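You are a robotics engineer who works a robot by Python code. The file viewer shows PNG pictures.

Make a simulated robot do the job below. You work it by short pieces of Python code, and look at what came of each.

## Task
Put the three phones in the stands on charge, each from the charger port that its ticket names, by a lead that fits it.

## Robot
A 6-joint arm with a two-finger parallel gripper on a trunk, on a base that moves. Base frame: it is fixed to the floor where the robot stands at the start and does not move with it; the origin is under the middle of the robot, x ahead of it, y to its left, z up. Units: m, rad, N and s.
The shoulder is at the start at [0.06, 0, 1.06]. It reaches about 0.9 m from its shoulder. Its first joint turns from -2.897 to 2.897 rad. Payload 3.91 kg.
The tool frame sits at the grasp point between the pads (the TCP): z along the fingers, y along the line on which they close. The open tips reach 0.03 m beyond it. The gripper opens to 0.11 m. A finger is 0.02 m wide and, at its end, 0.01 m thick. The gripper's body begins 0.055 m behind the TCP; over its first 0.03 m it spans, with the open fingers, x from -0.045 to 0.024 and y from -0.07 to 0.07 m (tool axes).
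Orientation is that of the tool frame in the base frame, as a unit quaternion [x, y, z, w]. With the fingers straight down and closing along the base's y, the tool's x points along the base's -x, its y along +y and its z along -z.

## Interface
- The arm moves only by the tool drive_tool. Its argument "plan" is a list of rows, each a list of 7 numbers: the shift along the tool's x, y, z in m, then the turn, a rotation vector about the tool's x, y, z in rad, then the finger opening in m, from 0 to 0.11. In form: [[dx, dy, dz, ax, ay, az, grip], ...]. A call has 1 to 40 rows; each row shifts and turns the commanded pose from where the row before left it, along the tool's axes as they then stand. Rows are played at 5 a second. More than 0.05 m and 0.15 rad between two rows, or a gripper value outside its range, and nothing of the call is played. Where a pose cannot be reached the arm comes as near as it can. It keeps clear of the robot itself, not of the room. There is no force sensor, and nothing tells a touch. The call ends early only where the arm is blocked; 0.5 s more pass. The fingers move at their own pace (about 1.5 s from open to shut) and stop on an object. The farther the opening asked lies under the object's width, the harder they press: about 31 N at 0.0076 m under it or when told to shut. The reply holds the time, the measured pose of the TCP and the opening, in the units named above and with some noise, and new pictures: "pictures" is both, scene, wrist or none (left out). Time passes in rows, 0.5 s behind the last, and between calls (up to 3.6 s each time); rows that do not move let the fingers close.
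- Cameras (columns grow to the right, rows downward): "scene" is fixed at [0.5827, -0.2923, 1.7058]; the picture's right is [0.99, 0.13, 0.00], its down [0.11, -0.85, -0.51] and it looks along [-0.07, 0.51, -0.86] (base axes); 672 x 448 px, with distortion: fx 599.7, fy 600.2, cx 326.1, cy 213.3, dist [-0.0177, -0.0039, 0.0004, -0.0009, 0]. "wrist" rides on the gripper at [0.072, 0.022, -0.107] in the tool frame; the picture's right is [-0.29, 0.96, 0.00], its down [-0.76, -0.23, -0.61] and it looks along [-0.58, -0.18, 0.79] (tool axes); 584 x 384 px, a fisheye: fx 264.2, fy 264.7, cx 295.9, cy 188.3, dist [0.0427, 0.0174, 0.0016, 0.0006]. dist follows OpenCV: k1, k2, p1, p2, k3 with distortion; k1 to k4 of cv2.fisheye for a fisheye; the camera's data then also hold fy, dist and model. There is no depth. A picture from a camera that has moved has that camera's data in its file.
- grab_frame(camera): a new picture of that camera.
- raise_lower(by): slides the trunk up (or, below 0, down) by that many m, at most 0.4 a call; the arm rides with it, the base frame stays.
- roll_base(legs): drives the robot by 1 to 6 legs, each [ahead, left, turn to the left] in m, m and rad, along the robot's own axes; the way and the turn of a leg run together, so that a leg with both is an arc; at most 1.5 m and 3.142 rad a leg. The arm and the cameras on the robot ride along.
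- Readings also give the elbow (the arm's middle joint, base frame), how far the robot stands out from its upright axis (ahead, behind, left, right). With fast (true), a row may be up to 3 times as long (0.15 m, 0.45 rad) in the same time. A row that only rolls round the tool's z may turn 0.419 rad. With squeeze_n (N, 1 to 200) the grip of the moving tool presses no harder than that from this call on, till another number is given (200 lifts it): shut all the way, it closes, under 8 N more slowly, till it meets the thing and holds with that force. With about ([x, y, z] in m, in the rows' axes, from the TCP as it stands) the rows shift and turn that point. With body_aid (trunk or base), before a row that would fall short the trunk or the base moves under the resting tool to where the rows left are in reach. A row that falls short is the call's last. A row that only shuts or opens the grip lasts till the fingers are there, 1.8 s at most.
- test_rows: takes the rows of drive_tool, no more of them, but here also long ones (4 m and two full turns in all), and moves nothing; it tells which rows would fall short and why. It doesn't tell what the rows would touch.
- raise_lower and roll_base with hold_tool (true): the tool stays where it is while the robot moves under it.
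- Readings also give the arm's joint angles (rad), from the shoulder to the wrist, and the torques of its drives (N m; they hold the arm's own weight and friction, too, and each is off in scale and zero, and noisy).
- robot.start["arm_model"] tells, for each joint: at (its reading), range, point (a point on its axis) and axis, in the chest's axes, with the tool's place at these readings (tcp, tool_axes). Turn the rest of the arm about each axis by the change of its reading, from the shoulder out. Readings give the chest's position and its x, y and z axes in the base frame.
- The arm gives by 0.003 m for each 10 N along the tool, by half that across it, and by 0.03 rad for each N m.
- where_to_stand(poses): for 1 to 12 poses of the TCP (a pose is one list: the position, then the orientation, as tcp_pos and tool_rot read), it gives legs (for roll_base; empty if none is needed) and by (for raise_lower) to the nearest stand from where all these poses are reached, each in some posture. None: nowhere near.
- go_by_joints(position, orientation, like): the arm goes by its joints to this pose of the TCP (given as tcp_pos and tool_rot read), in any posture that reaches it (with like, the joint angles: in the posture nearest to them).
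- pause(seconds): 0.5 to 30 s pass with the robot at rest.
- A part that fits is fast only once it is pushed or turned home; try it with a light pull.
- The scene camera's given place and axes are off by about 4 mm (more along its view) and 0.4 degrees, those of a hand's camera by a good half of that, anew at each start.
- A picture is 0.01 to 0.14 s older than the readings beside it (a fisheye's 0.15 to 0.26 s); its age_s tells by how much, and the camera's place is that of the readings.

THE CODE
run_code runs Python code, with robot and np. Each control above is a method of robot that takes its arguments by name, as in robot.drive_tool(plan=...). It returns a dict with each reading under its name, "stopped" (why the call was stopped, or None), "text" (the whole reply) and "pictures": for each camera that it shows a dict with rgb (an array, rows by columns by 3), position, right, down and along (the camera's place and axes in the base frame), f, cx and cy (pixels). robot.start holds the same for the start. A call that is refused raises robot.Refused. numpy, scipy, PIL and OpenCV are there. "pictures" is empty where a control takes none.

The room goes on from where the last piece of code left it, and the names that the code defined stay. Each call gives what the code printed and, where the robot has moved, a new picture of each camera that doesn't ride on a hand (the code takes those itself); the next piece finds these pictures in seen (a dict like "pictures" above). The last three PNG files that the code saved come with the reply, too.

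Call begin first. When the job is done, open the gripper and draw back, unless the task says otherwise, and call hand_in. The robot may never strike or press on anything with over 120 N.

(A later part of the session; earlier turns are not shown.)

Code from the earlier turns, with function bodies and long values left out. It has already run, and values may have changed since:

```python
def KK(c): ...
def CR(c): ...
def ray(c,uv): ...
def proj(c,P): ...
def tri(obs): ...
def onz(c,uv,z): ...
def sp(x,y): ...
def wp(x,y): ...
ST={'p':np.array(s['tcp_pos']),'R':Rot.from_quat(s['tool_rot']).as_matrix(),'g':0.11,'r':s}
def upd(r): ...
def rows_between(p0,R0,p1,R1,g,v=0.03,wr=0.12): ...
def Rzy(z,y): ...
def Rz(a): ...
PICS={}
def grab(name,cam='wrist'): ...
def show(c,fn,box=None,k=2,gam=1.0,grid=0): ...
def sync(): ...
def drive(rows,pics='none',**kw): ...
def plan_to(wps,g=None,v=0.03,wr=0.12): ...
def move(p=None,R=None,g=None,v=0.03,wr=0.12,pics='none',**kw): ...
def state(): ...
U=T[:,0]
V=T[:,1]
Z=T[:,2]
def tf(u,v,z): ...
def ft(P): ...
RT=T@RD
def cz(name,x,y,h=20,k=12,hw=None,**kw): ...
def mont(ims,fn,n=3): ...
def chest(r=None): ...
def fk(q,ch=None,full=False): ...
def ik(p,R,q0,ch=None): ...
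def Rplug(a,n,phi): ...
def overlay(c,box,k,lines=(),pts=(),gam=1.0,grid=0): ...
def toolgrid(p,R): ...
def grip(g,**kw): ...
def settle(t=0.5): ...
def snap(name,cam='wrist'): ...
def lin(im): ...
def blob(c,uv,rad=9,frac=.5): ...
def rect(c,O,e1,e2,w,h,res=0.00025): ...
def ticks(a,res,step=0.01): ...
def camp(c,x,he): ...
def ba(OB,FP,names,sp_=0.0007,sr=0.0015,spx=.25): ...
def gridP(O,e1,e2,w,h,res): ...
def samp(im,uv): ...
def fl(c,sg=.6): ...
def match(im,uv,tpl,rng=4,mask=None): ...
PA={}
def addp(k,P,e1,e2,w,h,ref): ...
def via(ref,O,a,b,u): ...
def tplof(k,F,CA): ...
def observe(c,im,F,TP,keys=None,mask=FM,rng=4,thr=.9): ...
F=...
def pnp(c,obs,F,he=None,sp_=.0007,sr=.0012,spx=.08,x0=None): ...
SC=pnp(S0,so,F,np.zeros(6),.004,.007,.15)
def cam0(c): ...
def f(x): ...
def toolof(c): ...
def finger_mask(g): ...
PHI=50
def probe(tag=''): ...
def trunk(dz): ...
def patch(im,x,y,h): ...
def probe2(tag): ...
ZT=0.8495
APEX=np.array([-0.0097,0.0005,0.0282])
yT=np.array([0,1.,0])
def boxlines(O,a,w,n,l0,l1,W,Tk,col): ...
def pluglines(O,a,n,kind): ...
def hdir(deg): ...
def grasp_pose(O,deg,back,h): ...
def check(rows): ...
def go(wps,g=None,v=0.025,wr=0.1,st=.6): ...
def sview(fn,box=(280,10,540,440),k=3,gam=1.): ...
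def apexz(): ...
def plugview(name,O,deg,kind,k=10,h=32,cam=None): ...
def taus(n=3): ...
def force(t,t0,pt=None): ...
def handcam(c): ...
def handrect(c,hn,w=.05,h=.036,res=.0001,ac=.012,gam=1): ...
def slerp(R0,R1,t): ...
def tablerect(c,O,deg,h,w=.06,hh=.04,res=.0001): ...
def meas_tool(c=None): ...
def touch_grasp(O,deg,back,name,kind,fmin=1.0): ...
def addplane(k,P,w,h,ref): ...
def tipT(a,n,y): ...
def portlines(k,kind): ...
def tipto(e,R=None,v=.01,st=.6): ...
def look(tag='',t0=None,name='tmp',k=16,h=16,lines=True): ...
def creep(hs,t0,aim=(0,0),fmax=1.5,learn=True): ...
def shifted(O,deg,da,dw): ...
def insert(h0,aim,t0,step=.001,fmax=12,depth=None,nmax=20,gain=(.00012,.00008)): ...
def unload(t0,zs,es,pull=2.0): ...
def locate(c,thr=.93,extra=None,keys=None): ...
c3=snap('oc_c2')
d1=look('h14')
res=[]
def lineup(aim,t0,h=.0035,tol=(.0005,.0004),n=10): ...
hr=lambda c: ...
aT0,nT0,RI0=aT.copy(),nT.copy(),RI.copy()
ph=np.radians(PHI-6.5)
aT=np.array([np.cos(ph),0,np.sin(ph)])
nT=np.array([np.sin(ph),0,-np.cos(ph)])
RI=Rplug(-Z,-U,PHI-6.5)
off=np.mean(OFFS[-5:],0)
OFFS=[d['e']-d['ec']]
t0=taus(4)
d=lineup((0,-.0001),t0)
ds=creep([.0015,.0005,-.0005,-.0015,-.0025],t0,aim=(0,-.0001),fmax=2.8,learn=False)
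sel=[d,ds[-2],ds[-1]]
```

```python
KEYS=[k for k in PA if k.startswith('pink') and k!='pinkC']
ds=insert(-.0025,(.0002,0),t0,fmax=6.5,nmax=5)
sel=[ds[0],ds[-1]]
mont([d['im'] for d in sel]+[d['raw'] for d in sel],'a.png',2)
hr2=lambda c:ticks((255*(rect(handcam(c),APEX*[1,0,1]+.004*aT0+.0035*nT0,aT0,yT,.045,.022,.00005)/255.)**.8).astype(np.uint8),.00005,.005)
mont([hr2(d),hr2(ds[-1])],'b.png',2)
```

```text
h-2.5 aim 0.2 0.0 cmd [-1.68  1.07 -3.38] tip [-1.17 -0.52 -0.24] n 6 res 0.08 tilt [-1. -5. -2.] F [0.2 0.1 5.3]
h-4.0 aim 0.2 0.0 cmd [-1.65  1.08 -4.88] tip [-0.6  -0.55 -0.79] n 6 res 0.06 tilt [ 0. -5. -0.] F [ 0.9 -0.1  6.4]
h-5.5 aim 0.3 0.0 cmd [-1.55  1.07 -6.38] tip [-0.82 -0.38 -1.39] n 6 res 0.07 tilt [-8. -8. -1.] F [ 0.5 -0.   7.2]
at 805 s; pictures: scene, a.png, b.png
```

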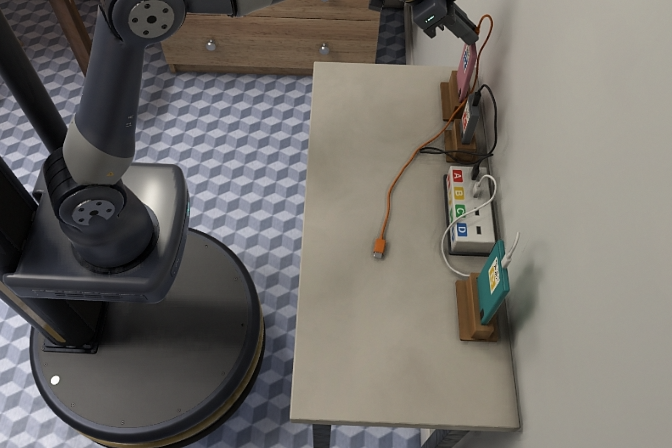

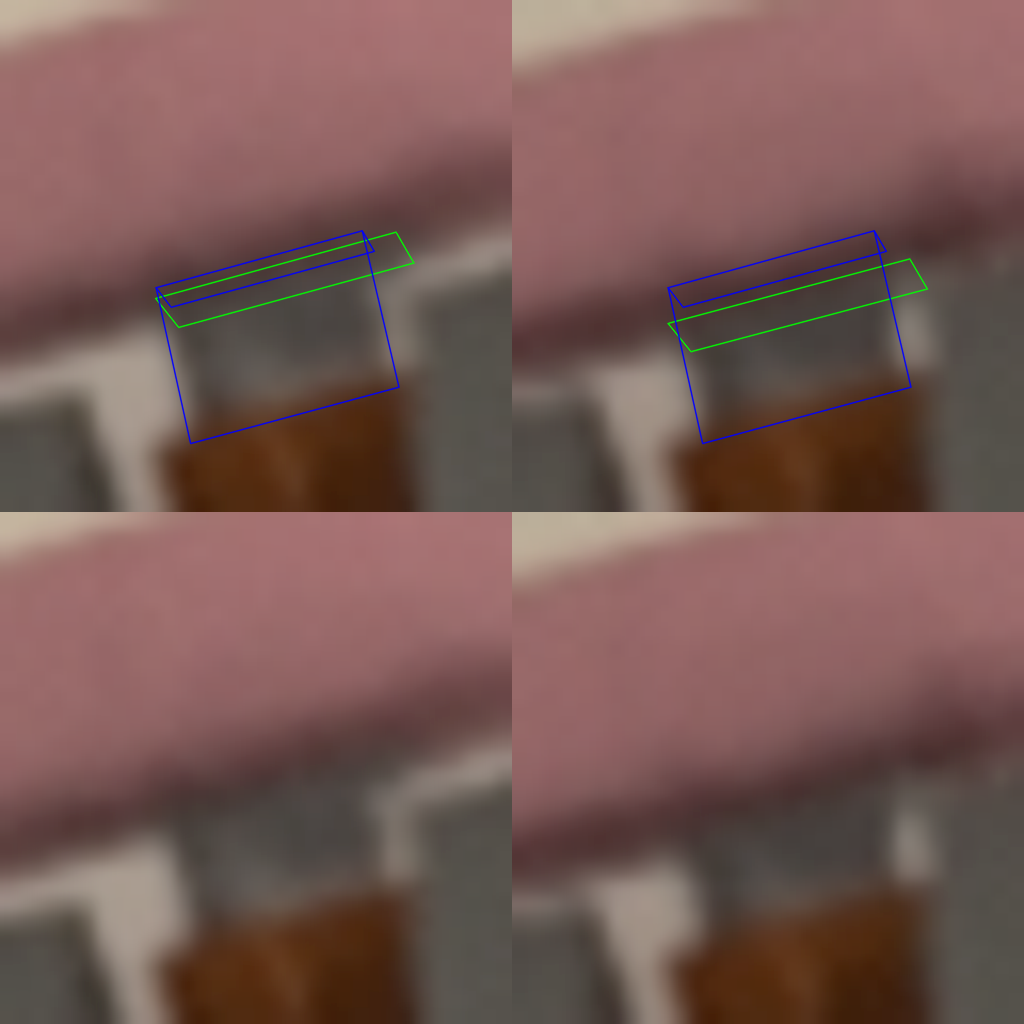

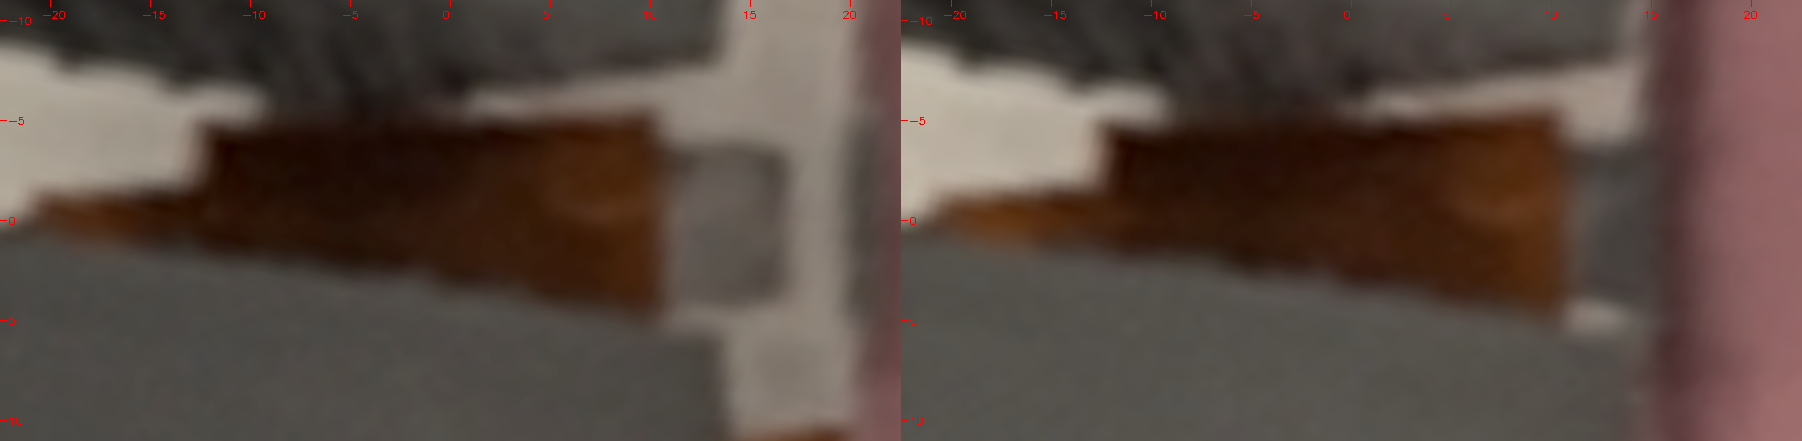

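```python
ds=insert(ST['h']-.0015,ST['aim'],t0,fmax=13,nmax=9)
sel=[ds[0],ds[-1]]
mont([d['im'] for d in sel]+[d['raw'] for d in sel],'a.png',2)
mont([hr2(d),hr2(ds[-1])],'b.png',2)
```

```text
h-7.0 aim 0.4 0.0 cmd [-1.49  1.07 -7.88] tip [-0.44 -0.28 -2.14] n 6 res 0.05 tilt [ -9. -12.   1.] F [ 0.7 -0.   8.7]
h-8.5 aim 0.5 0.0 cmd [-1.41  1.07 -9.38] tip [-0.26 -0.21 -2.51] n 6 res 0.05 tilt [ -8. -12.   0.] F [ 0.7 -0.2  9.6]
h-10.0 aim 0.5 -0.0 cmd [ -1.33   1.06 -10.88] tip [-0.23 -0.23 -5.82] n 6 res 0.04 tilt [-7. -9. -1.] F [0.4 1.4 8. ]
h-11.5 aim 0.6 0.1 cmd [ -1.28   1.17 -12.38] tip [-0.79 -0.15 -5.6 ] n 6 res 0.06 tilt [ -8. -12.   1.] F [0.6 0.1 8.4]
h-13.0 aim 0.7 0.1 cmd [ -1.2    1.18 -13.88] tip [-0.79 -0.18 -5.76] n 6 res 0.06 tilt [ -7. -15.   0.] F [ 1.  -0.1 11.3]
h-14.5 aim 0.8 0.1 cmd [ -1.08   1.17 -15.38] tip [-0.57 -0.19 -5.9 ] n 6 res 0.06 tilt [ -6. -18.  -1.] F [ 1.4  0.  12.6]
h-16.0 aim 1.0 0.1 cmd [ -0.91   1.18 -16.88] tip [-0.64 -0.16 -5.93] n 6 res 0.05 tilt [ -5. -23.   1.] F [ 1.3 -0.4 15.5]
at 819 s; pictures: scene, a.png, b.png
```

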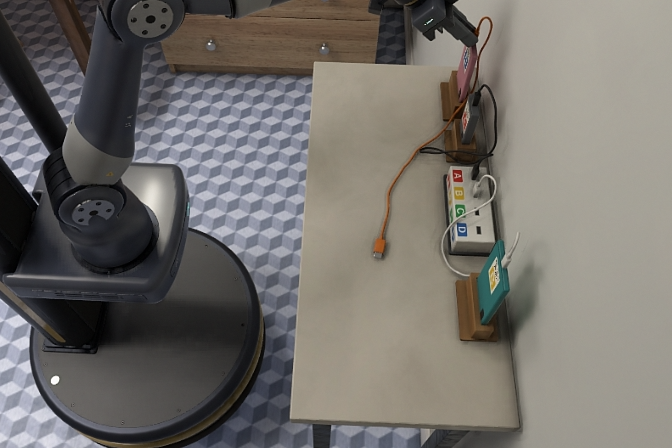

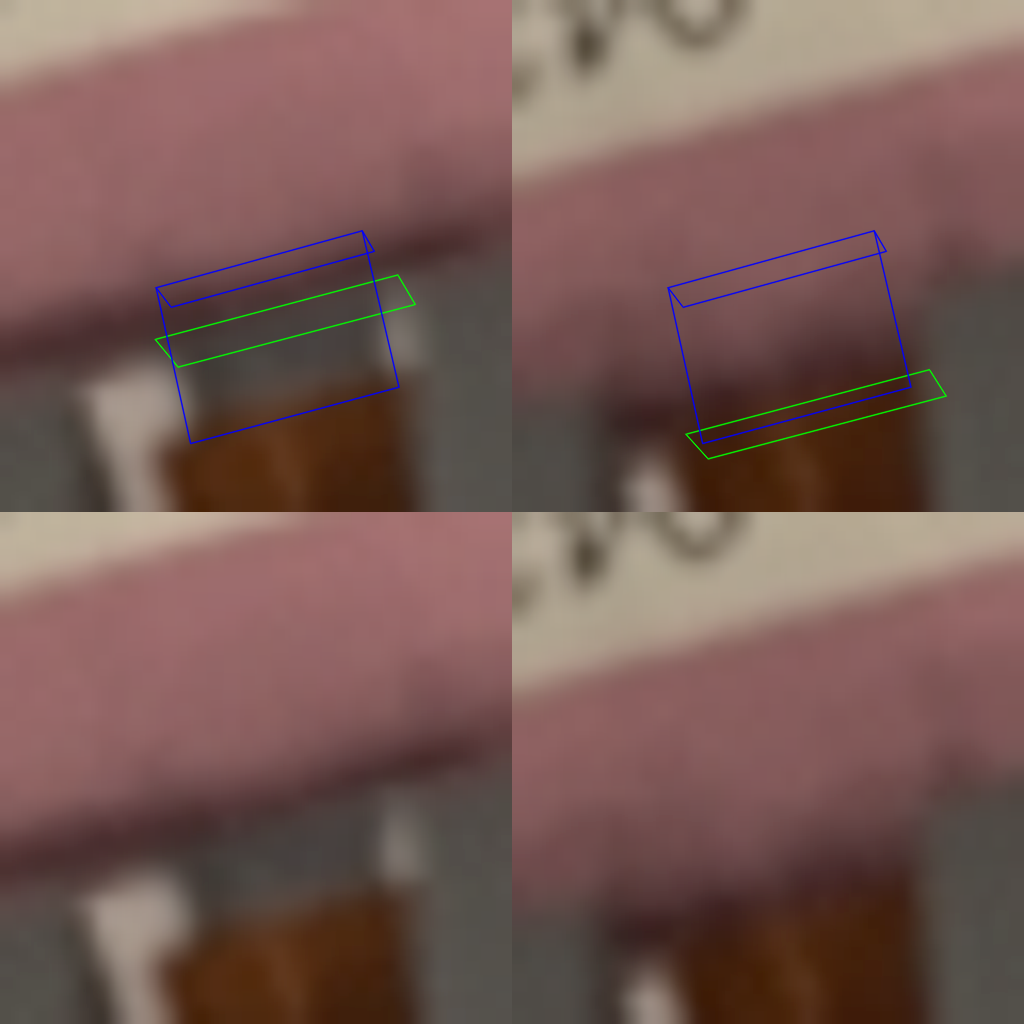

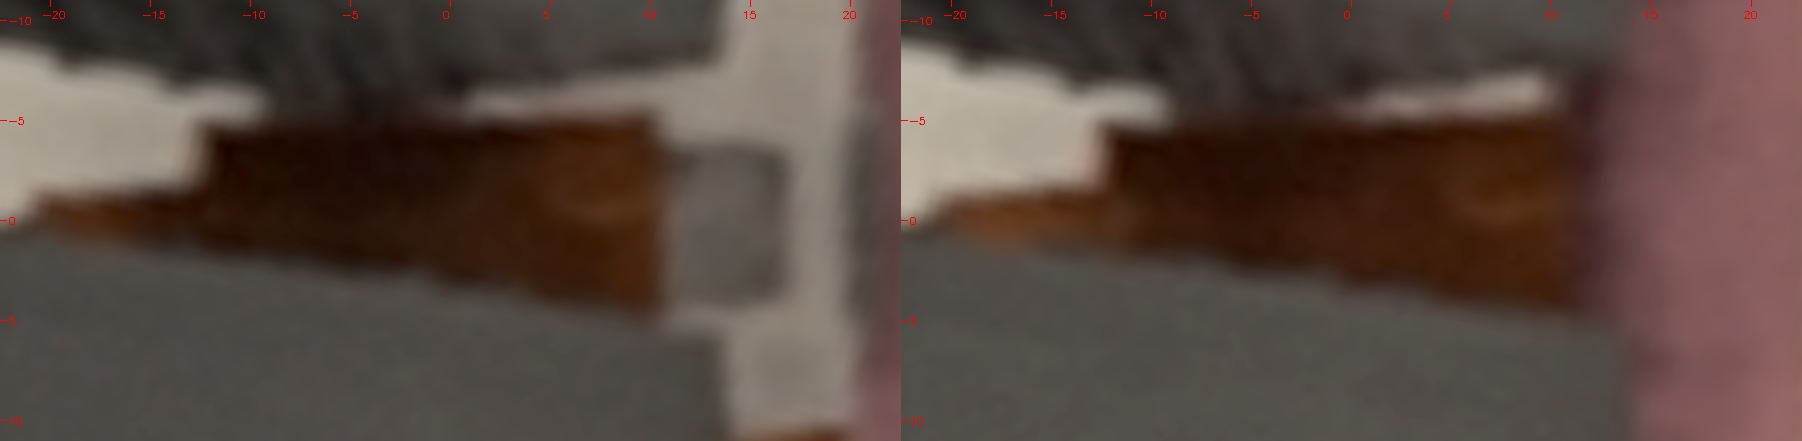

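```python
d=unload(t0,-.0059,(.0002,.0001),pull=1.2)
for h in [-.0075,-.0085,-.0095]:
    d=creep([h],t0,aim=(.0002,.0001),learn=False)[-1]
    if d['F'][2]>.3: break
grip(.026);settle();d=look('open',t0)
go([(ST['cp']-.03*ST['cR'][:,2],None)],v=.008);c=snap('pink_in');show(c,'a.png',(150,20,400,220),5)
go([(ST['cp']-.08*U+.02*Z,None)]);sview('b.png');KEYS=None
aT,nT,RI=aT0,nT0,RI0
```

```text
unload cmd [ -1.22   1.15 -11.83] tip [-0.59 -0.14 -5.96] n 6 res 0.05 tilt [ -8. -14.  -0.] F [ 0.7 -0.2  9.7]
unload cmd [-1.68  1.17 -6.78] tip [-0.31 -0.18 -6.11] n 6 res 0.04 tilt [-9. -1. -2.] F [ 0.3 -0.4  2.9]
pull cmd [-1.68  1.17 -5.98] tip [-0.64  0.   -5.86] n 6 res 0.05 tilt [-8.  2. -2.] F [ 0.1  0.2 -1.6]
rest cmd [-1.68  1.17 -7.58] tip [-0.52 -0.18 -5.93] n 6 res 0.05 tilt [-9. -4. -1.] F [0.5 0.2 2.4]
h-7.5 cmd [-1.68  1.17 -8.38] tip [-0.58 -0.19 -5.89] n 6 res 0.05 tilt [-9. -5. -1.] F [0.5 0.2 4.1]
open cmd [-1.68  1.17 -8.38] tip [-0.06 -0.23 -8.12] n 6 res 0.05 tilt [-9. -2. -2.] F [0.2 0.2 0.2]
at 836 s; pictures: scene, a.png, b.png
```

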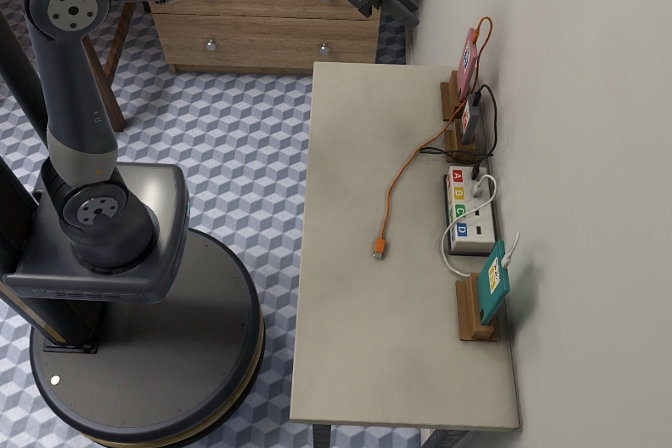

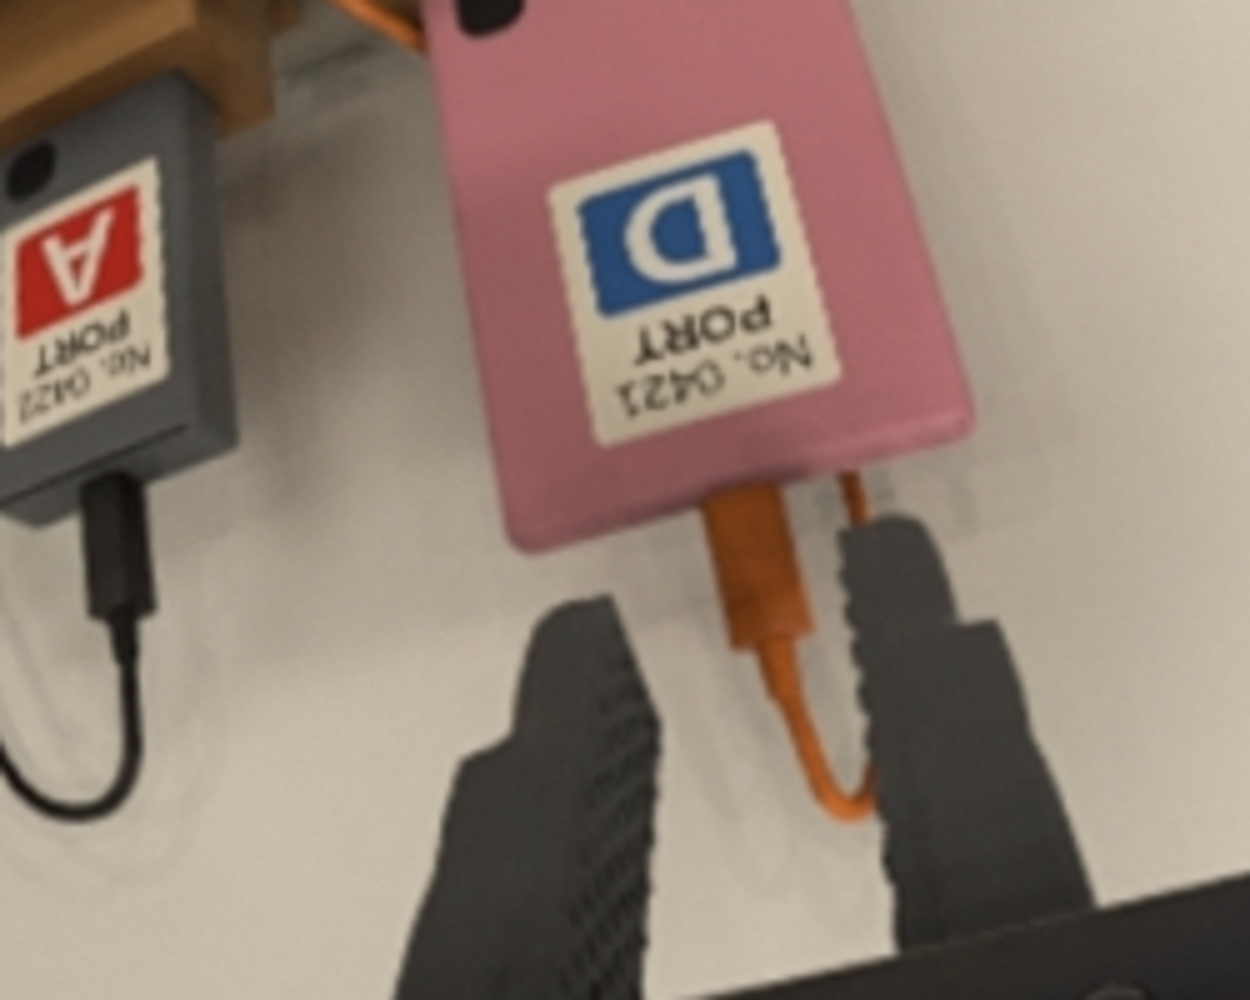

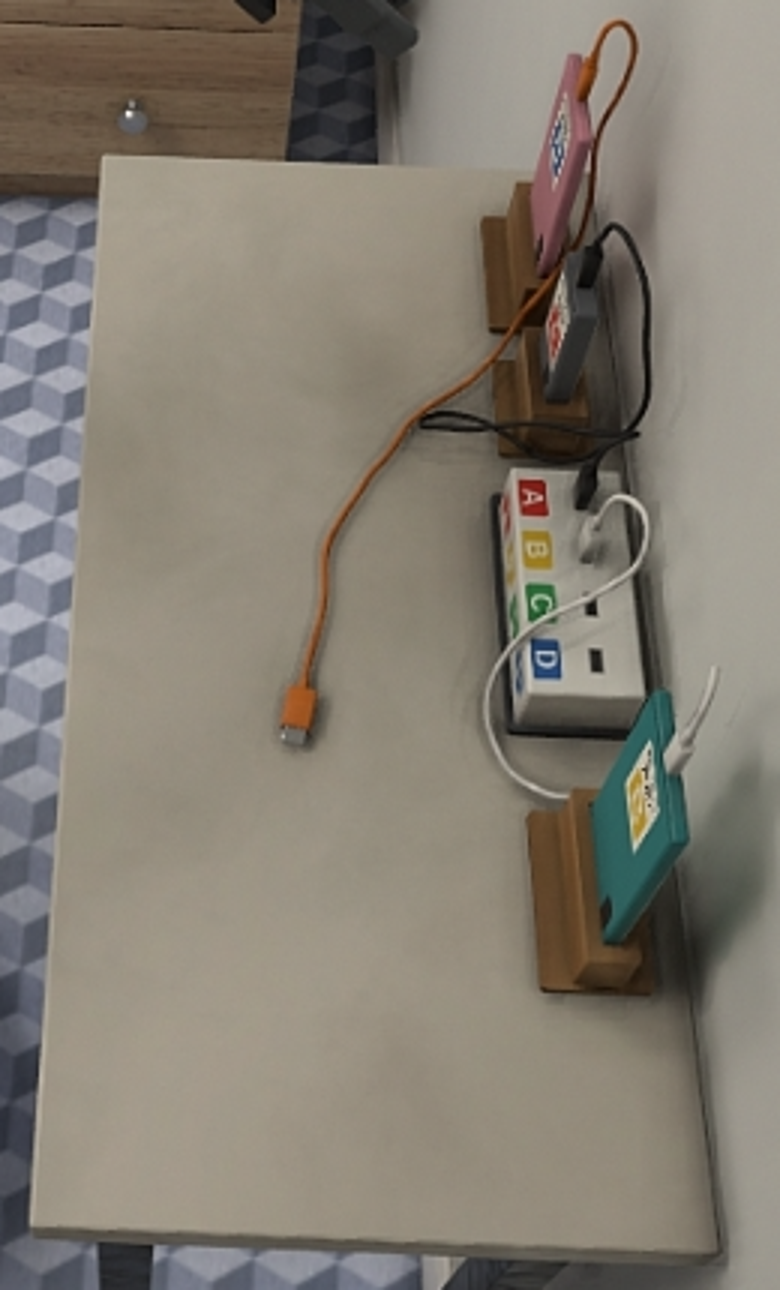

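```python
go([(tf(.63,.25,1.06),RI),(tf(.70,.10,.99),RI)]);c=snap('w1');w1=locate(c,keys=[k for k in PA if len(k)<=2])
go([(tf(.70,.135,1.03),Rplug(-Z,-U,80))]);c=snap('w2');w2=locate(c,keys=[k for k in PA if len(k)<=2]);print(w1['n'],w2['n'])
mont([show(w1,None,(200,20,440,200),4,grid=20),show(w2,None,(200,20,440,200),4,grid=20)],'a.png',2)
show(grab('sc','scene'),'b.png',(430,170,510,290),9,grid=10)
```

```text
9 7
at 842 s; pictures: scene, a.png, b.png
```

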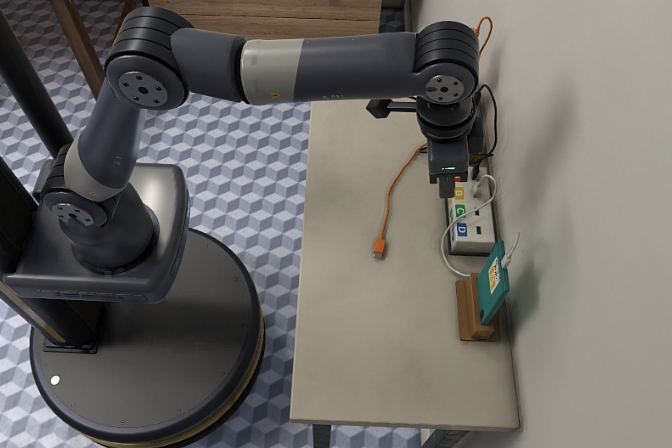

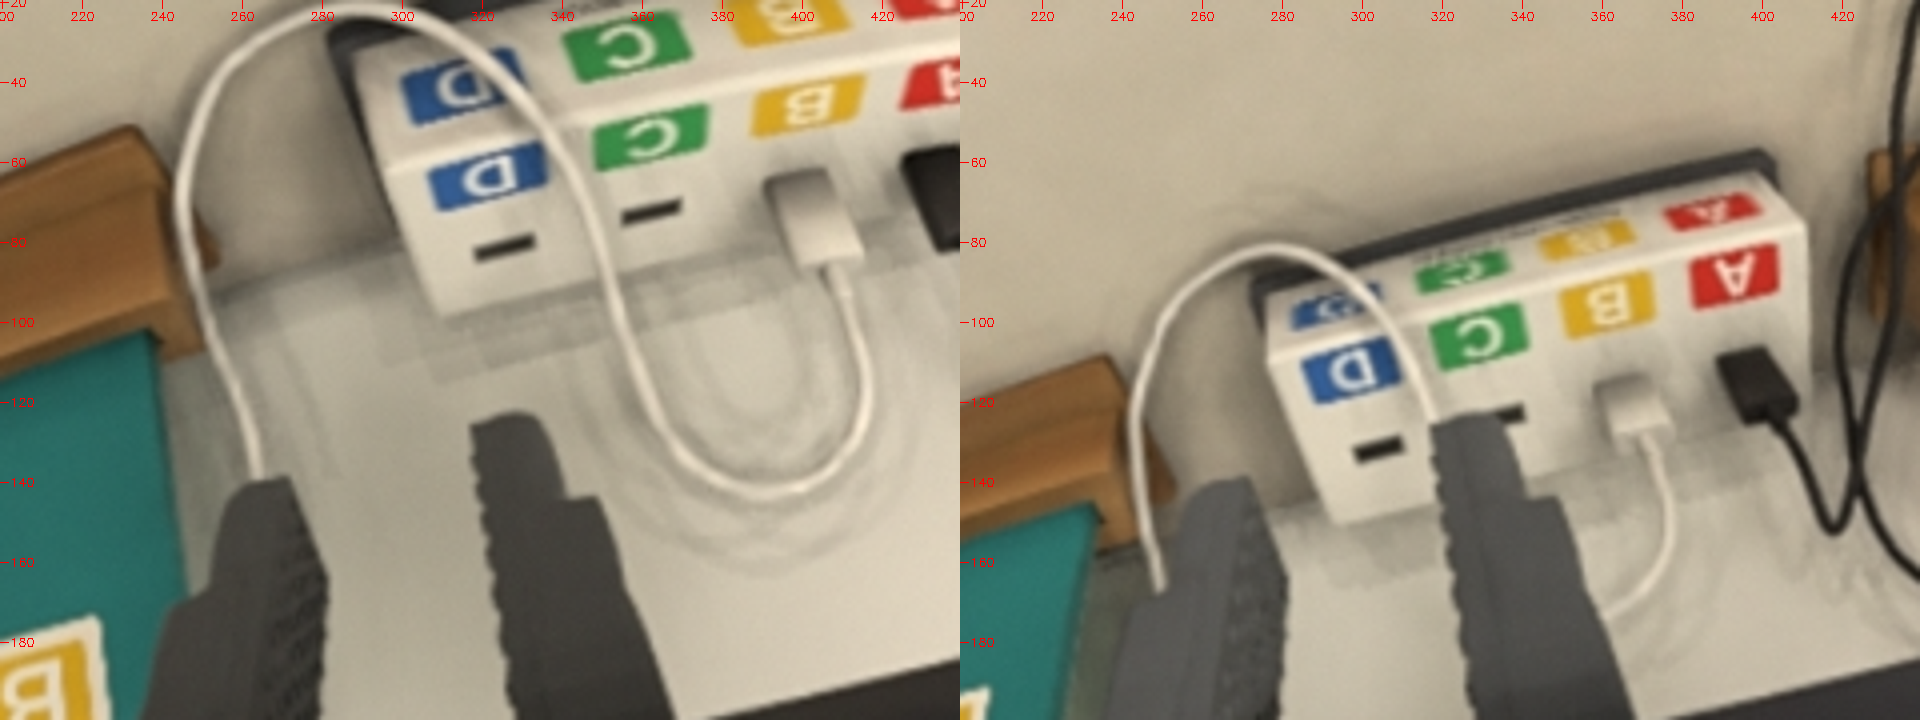

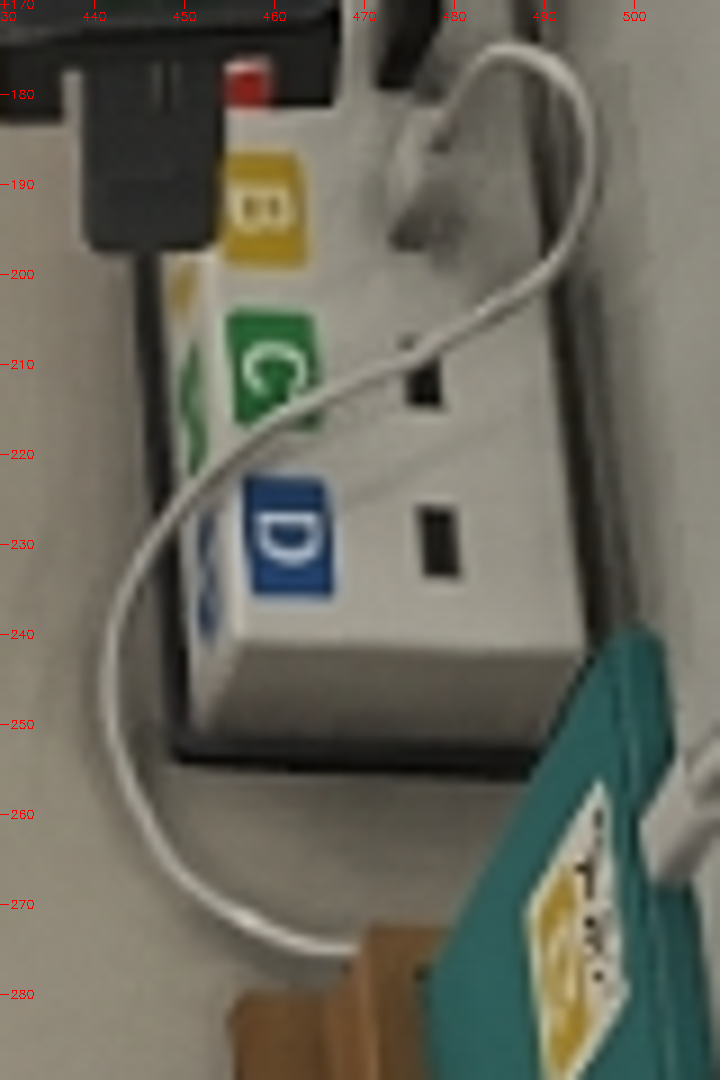

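```python
from scipy.interpolate import splprep,splev
sc_pts=np.array([(478,183),(485,175),(492,178),(495,187),(491,199),(483,205),(474,209.5),(462,215),(452,222.5),(445,232),(441.5,243),(443,256),(449,267),(458,272)],float)
w_pts=np.array([(410,88),(416,115),(410,135),(391,142.5),(370,132),(357,108),(350,85),(343,65),(330,44),(313,28),(290,21.5),(268,27),(252,42),(245,65),(249,90)],float)
def dens(P): t,_=splprep(P.T,s=0);return np.array(splev(np.linspace(0,1,500),t)).T
A_=dens(sc_pts);B_=dens(w_pts);dB=ray(w1,B_)
for i in range(60,500,25):
    da=ray(SC,A_[i]);n=np.cross(da,dB);n/=np.linalg.norm(n,axis=1)[:,None]
    dist=np.abs(n@(w1['position']-SC['position']))+np.abs(np.arange(500)-i*.85)*6e-6
    j=np.argmin(dist);P,e=tri([(SC,A_[i]),(w1,B_[j])]);print(i,j,np.round(1000*ft(P-F['D']),1),e[1])
```

```text
60 30 [19.5 75.4 35. ] [0.1 0. ]
85 102 [13.6 42.3 66.1] [-0. -0.]
110 122 [13.6 32.2 60.6] [0. 0.]
135 141 [10.5 25.2 52.5] [0. 0.]
160 159 [ 3.8 21.  45. ] [-0.1 -0. ]
185 178 [-4.4 18.8 37.4] [-0. -0.]
210 198 [-12.9  17.6  29.7] [-0.1 -0. ]
235 220 [-21.5  16.9  21.4] [0.1 0. ]
260 243 [-29.9  15.7  12.6] [0. 0.]
285 267 [-37.5  12.9   3.3] [0. 0.]
310 291 [-44.    8.6  -6.2] [0. 0.]
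335 314 [-49.    2.8 -15.6] [-0.1 -0.1]
360 337 [-52.6  -5.6 -23.3] [0. 0.]
385 358 [-53.8 -15.5 -29. ] [-0. -0.]
410 379 [-52.6 -26.6 -32.7] [0.1 0. ]
435 401 [-49.5 -38.6 -33.3] [0. 0.]
460 424 [-44.4 -50.4 -30.3] [-0.5 -0.3]
485 424 [-34.  -52.8 -40.9] [-0.1 -0. ]
at 842 s; pictures: none, as the robot has not moved
```

```python
b1=onz(SC,sp(302,687),ZT+.008);f1=onz(SC,sp(295,723),ZT+.008);print(ft(b1),ft(f1))
deg=np.degrees(np.arctan2(*(ft(f1-b1)[[1,0]])));print(deg)
p,R=grasp_pose(f1,-96,.017,.04)
go([(tf(.60,.14,1.05),RT),(tf(.60,.12,1.03),R)],g=.034,wr=.13);go([(p,R)]);state()
c=snap('oa1');d=cam0(c);show(c,'a.png')
mont([tablerect(d,f1,deg,.008)],'b.png',1)
```

```text
[0.6266 0.1212 0.8575] [0.6228 0.0993 0.8575]
-99.86854940458679
t 849.6 p [0.6129 0.1873 0.9147] err mm [ 1.7 -3.6 -0.4] mrad [-5.  1.  1.] gap 0.034 q [-0.195, 0.677, 0.0, 1.216, -0.826, 1.581, -1.136] tau [0.13, -16.83, -0.52, -6.07, -0.86, 0.45, 0.0]
at 850 s; pictures: scene, a.png, b.png
```

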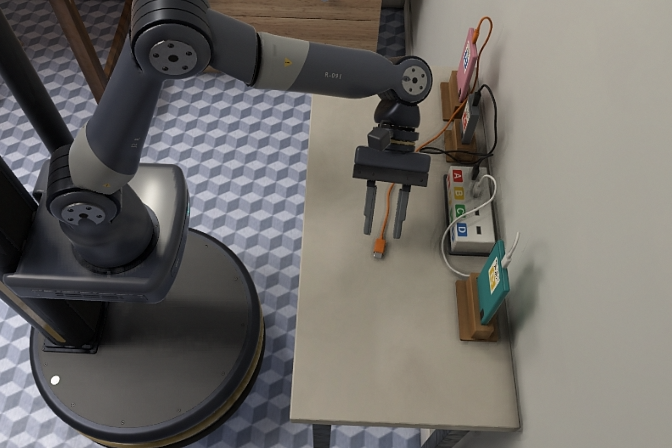

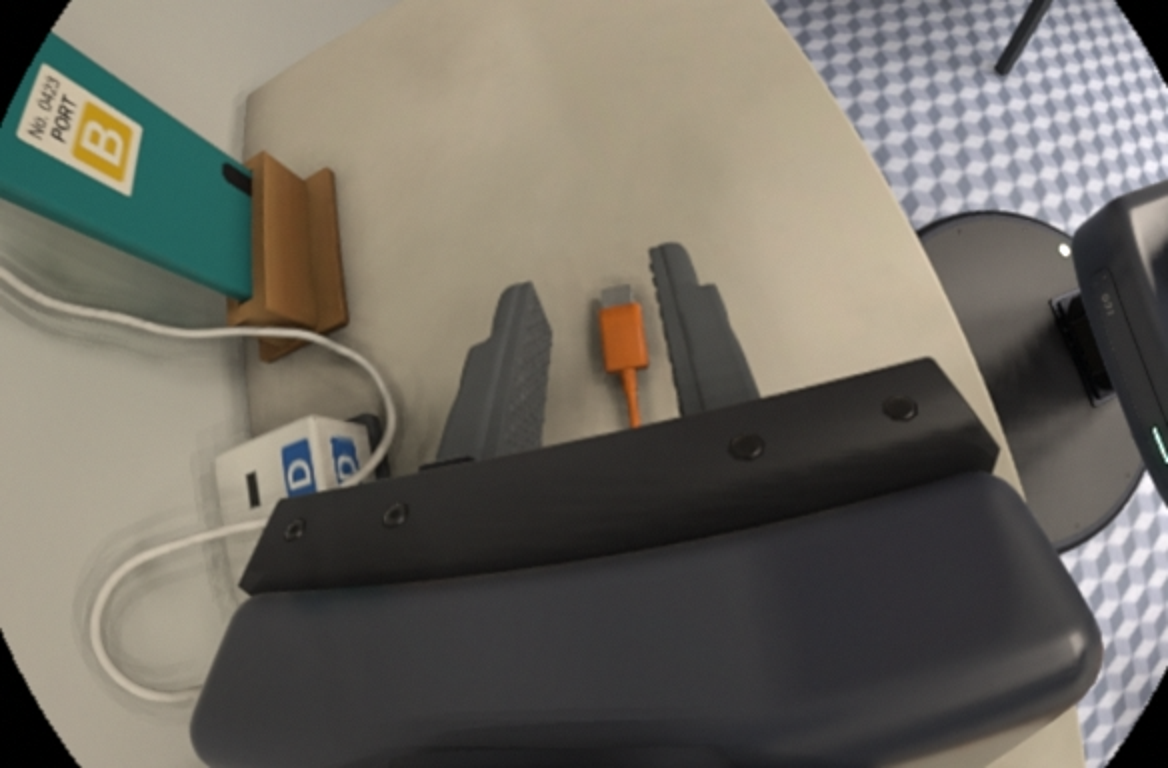

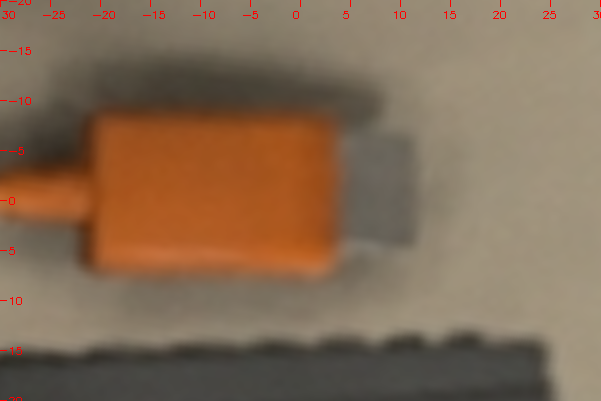

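```python
Oc=shifted(f1,deg,.0038,-.0009);deg=-99
t0=touch_grasp(Oc,deg,.0175,'oa','A')
grip(0.0);settle(.5);print(apexz(),force(taus(2),t0,APEX),ST['r']['finger_gap'])
c1=snap('oa_g')
go([(ST['cp']+.03*Z+.01*V,None)],v=.006);state();c2=snap('oa_l')
mont([handrect(PICS['oa_t'],.0075,gam=.7),handrect(c1,.0075,gam=.7),handrect(c2,.0075,gam=.7)],'a.png',3)
```

```text
err [ 1.5544 -3.7365  0.9823]
[852.  854.6 854.3 854.7] [-0.1  0.1  0.4]
[851.3 853.4 853.4 854. ] [ 0.1 -0.2  0.1]
[850.6 853.4 852.7 853.6] [ 0.3 -0.   0.2]
[849.9 852.2 851.7 853.1] [ 0.  -0.4 -0.1]
[849.2 852.9 851.3 851.6] [-0.  -0.1  0.2]
[848.5 852.8 851.3 852.1] [0.7 0.5 2. ]
[848.5 852.  851.2 852.1] [-1.1924  0.0693  1.91  ] 0.0152
t 870.0 p [0.6108 0.1976 0.9059] err mm [ 0.2 -3.4  1.8] mrad [-9. -3. -3.] gap 0.0152 q [-0.211, 0.714, 0.0, 1.189, -0.806, 1.623, -1.08] tau [-0.02, -16.6, -0.31, -5.79, -0.84, 0.45, 0.0]
at 870 s; pictures: scene, a.png
```

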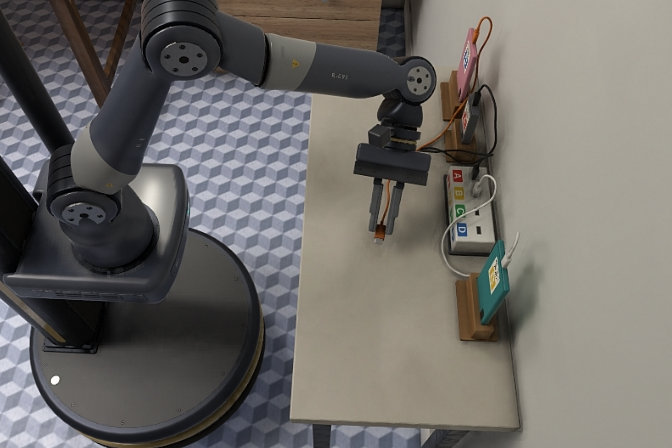

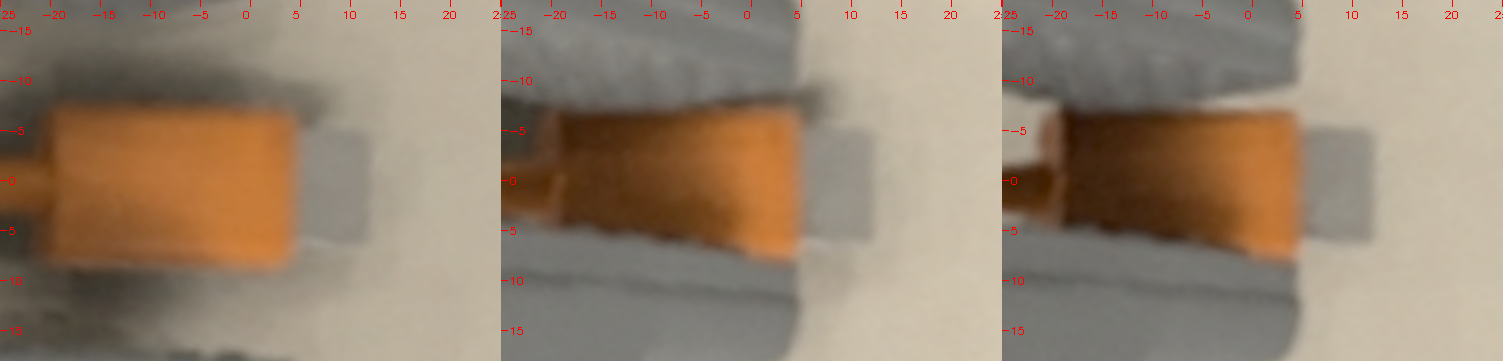

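```python
Rg=ST['cR'].copy()
go([(tf(.625,.17,.97),None),(tf(.635,.19,1.02),slerp(Rg,RI,.5))],v=.015,wr=.08);a=sview(None)
go([(tf(.665,.18,1.02),RI)],v=.015,wr=.08);state();b=sview(None);mont([a,b],'a.png',2)
c3=snap('oa_c');show(c3,'b.png')
mont([handrect(c2,.0075),handrect(c3,.0075)],'c.png',2)
```

```text
t 878.5 p [0.6472 0.2387 1.0229] err mm [ 2.5 -4.2  2.9] mrad [-8.  1.  1.] gap 0.0152 q [0.019, 0.258, 0.0, 1.4, 0.014, 0.784, -0.033] tau [-0.15, -10.94, -0.43, -7.66, 0.05, -0.75, 0.04]
at 878 s; pictures: scene, a.png, b.png, c.png
```

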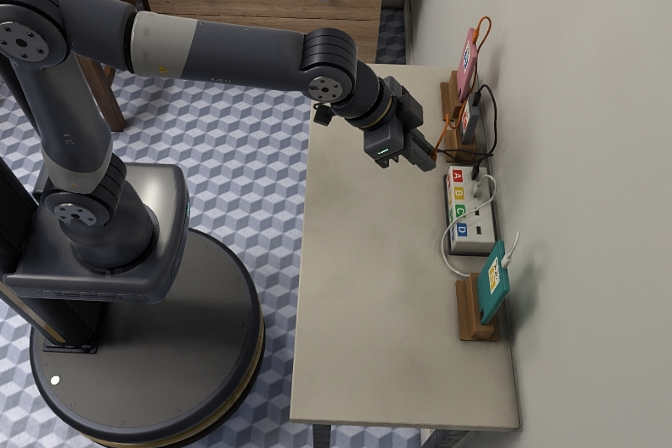

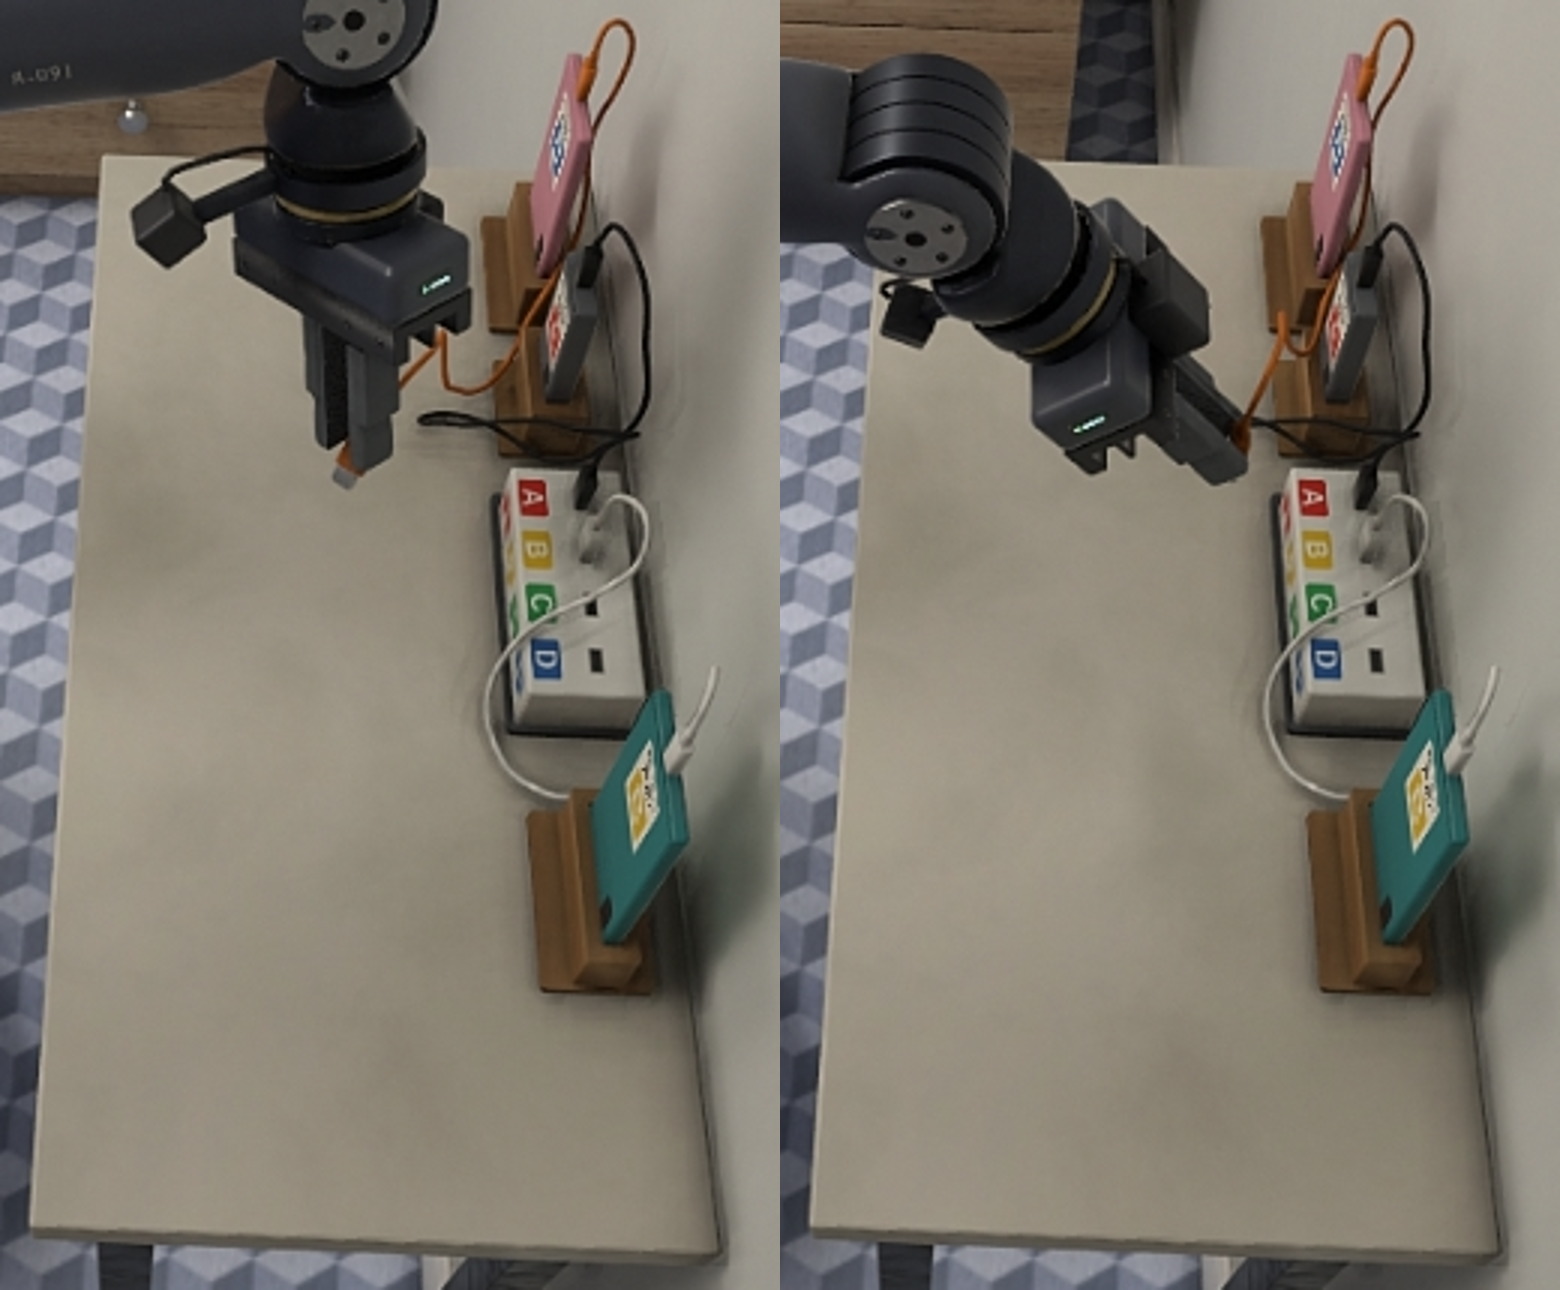

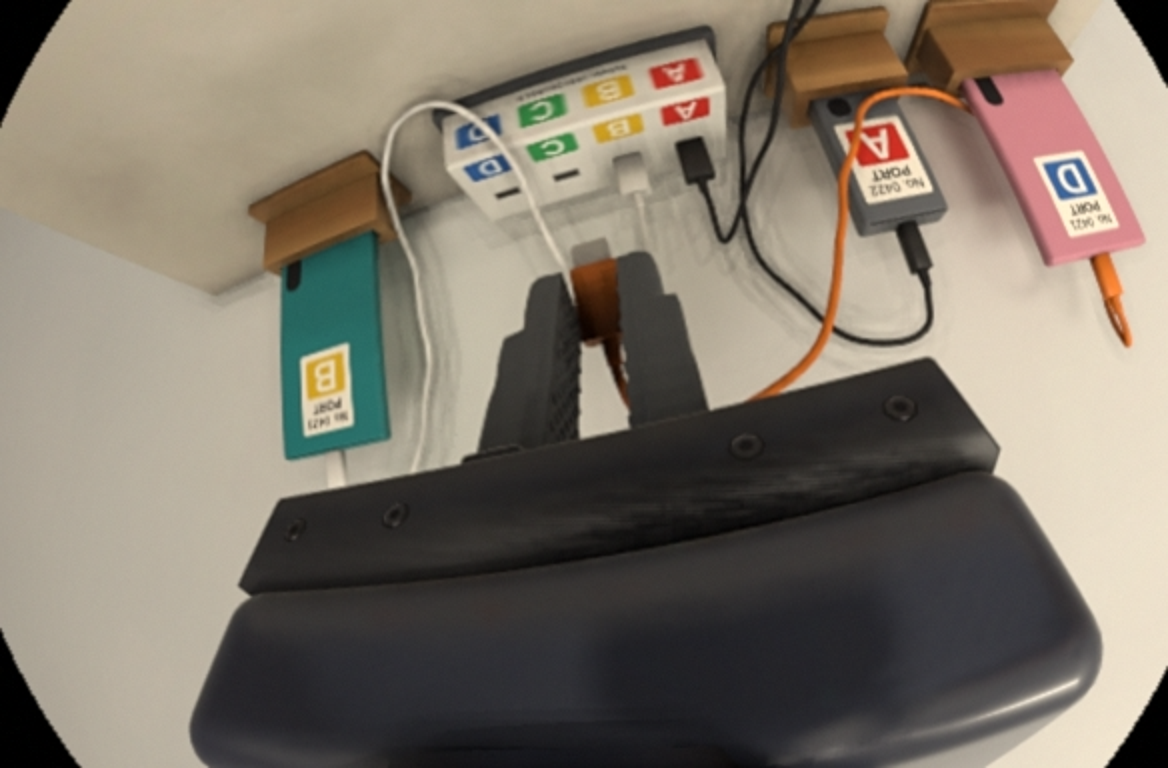

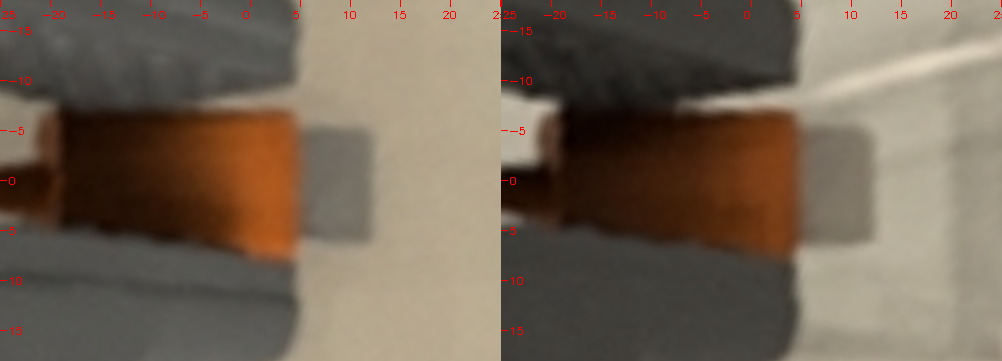

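```python
TIP=tipT(.0244,.0040,.0005);KIND='A';PORT='D';KEYS=[k for k in PA if len(k)<=2 and k not in('A','B')]
tipto([-.04,-.005,.06],RI,v=.01);a=sview(None,(400,0,540,290),4)
tipto([-.003,-.010,.03],RI,v=.008);b=sview(None,(400,0,540,290),4);mont([a,b],'a.png',2)
d=look('h30');show(d,'b.png');state()
```

```text
h30 cmd [ -3. -10.  30.] tip [ -1.   -12.62  33.67] n 6 res 0.05 tilt [-10.   1.   4.] F 
t 883.4 p [0.7397 0.1834 0.965 ] err mm [ 1.6 -3.5  3.8] mrad [-8.  1.  1.] gap 0.0152 q [0.145, 0.543, 0.0, 1.192, 0.138, 0.717, -0.223] tau [0.17, -15.95, -0.31, -7.23, 0.13, -0.7, 0.05]
at 883 s; pictures: scene, a.png, b.png
```

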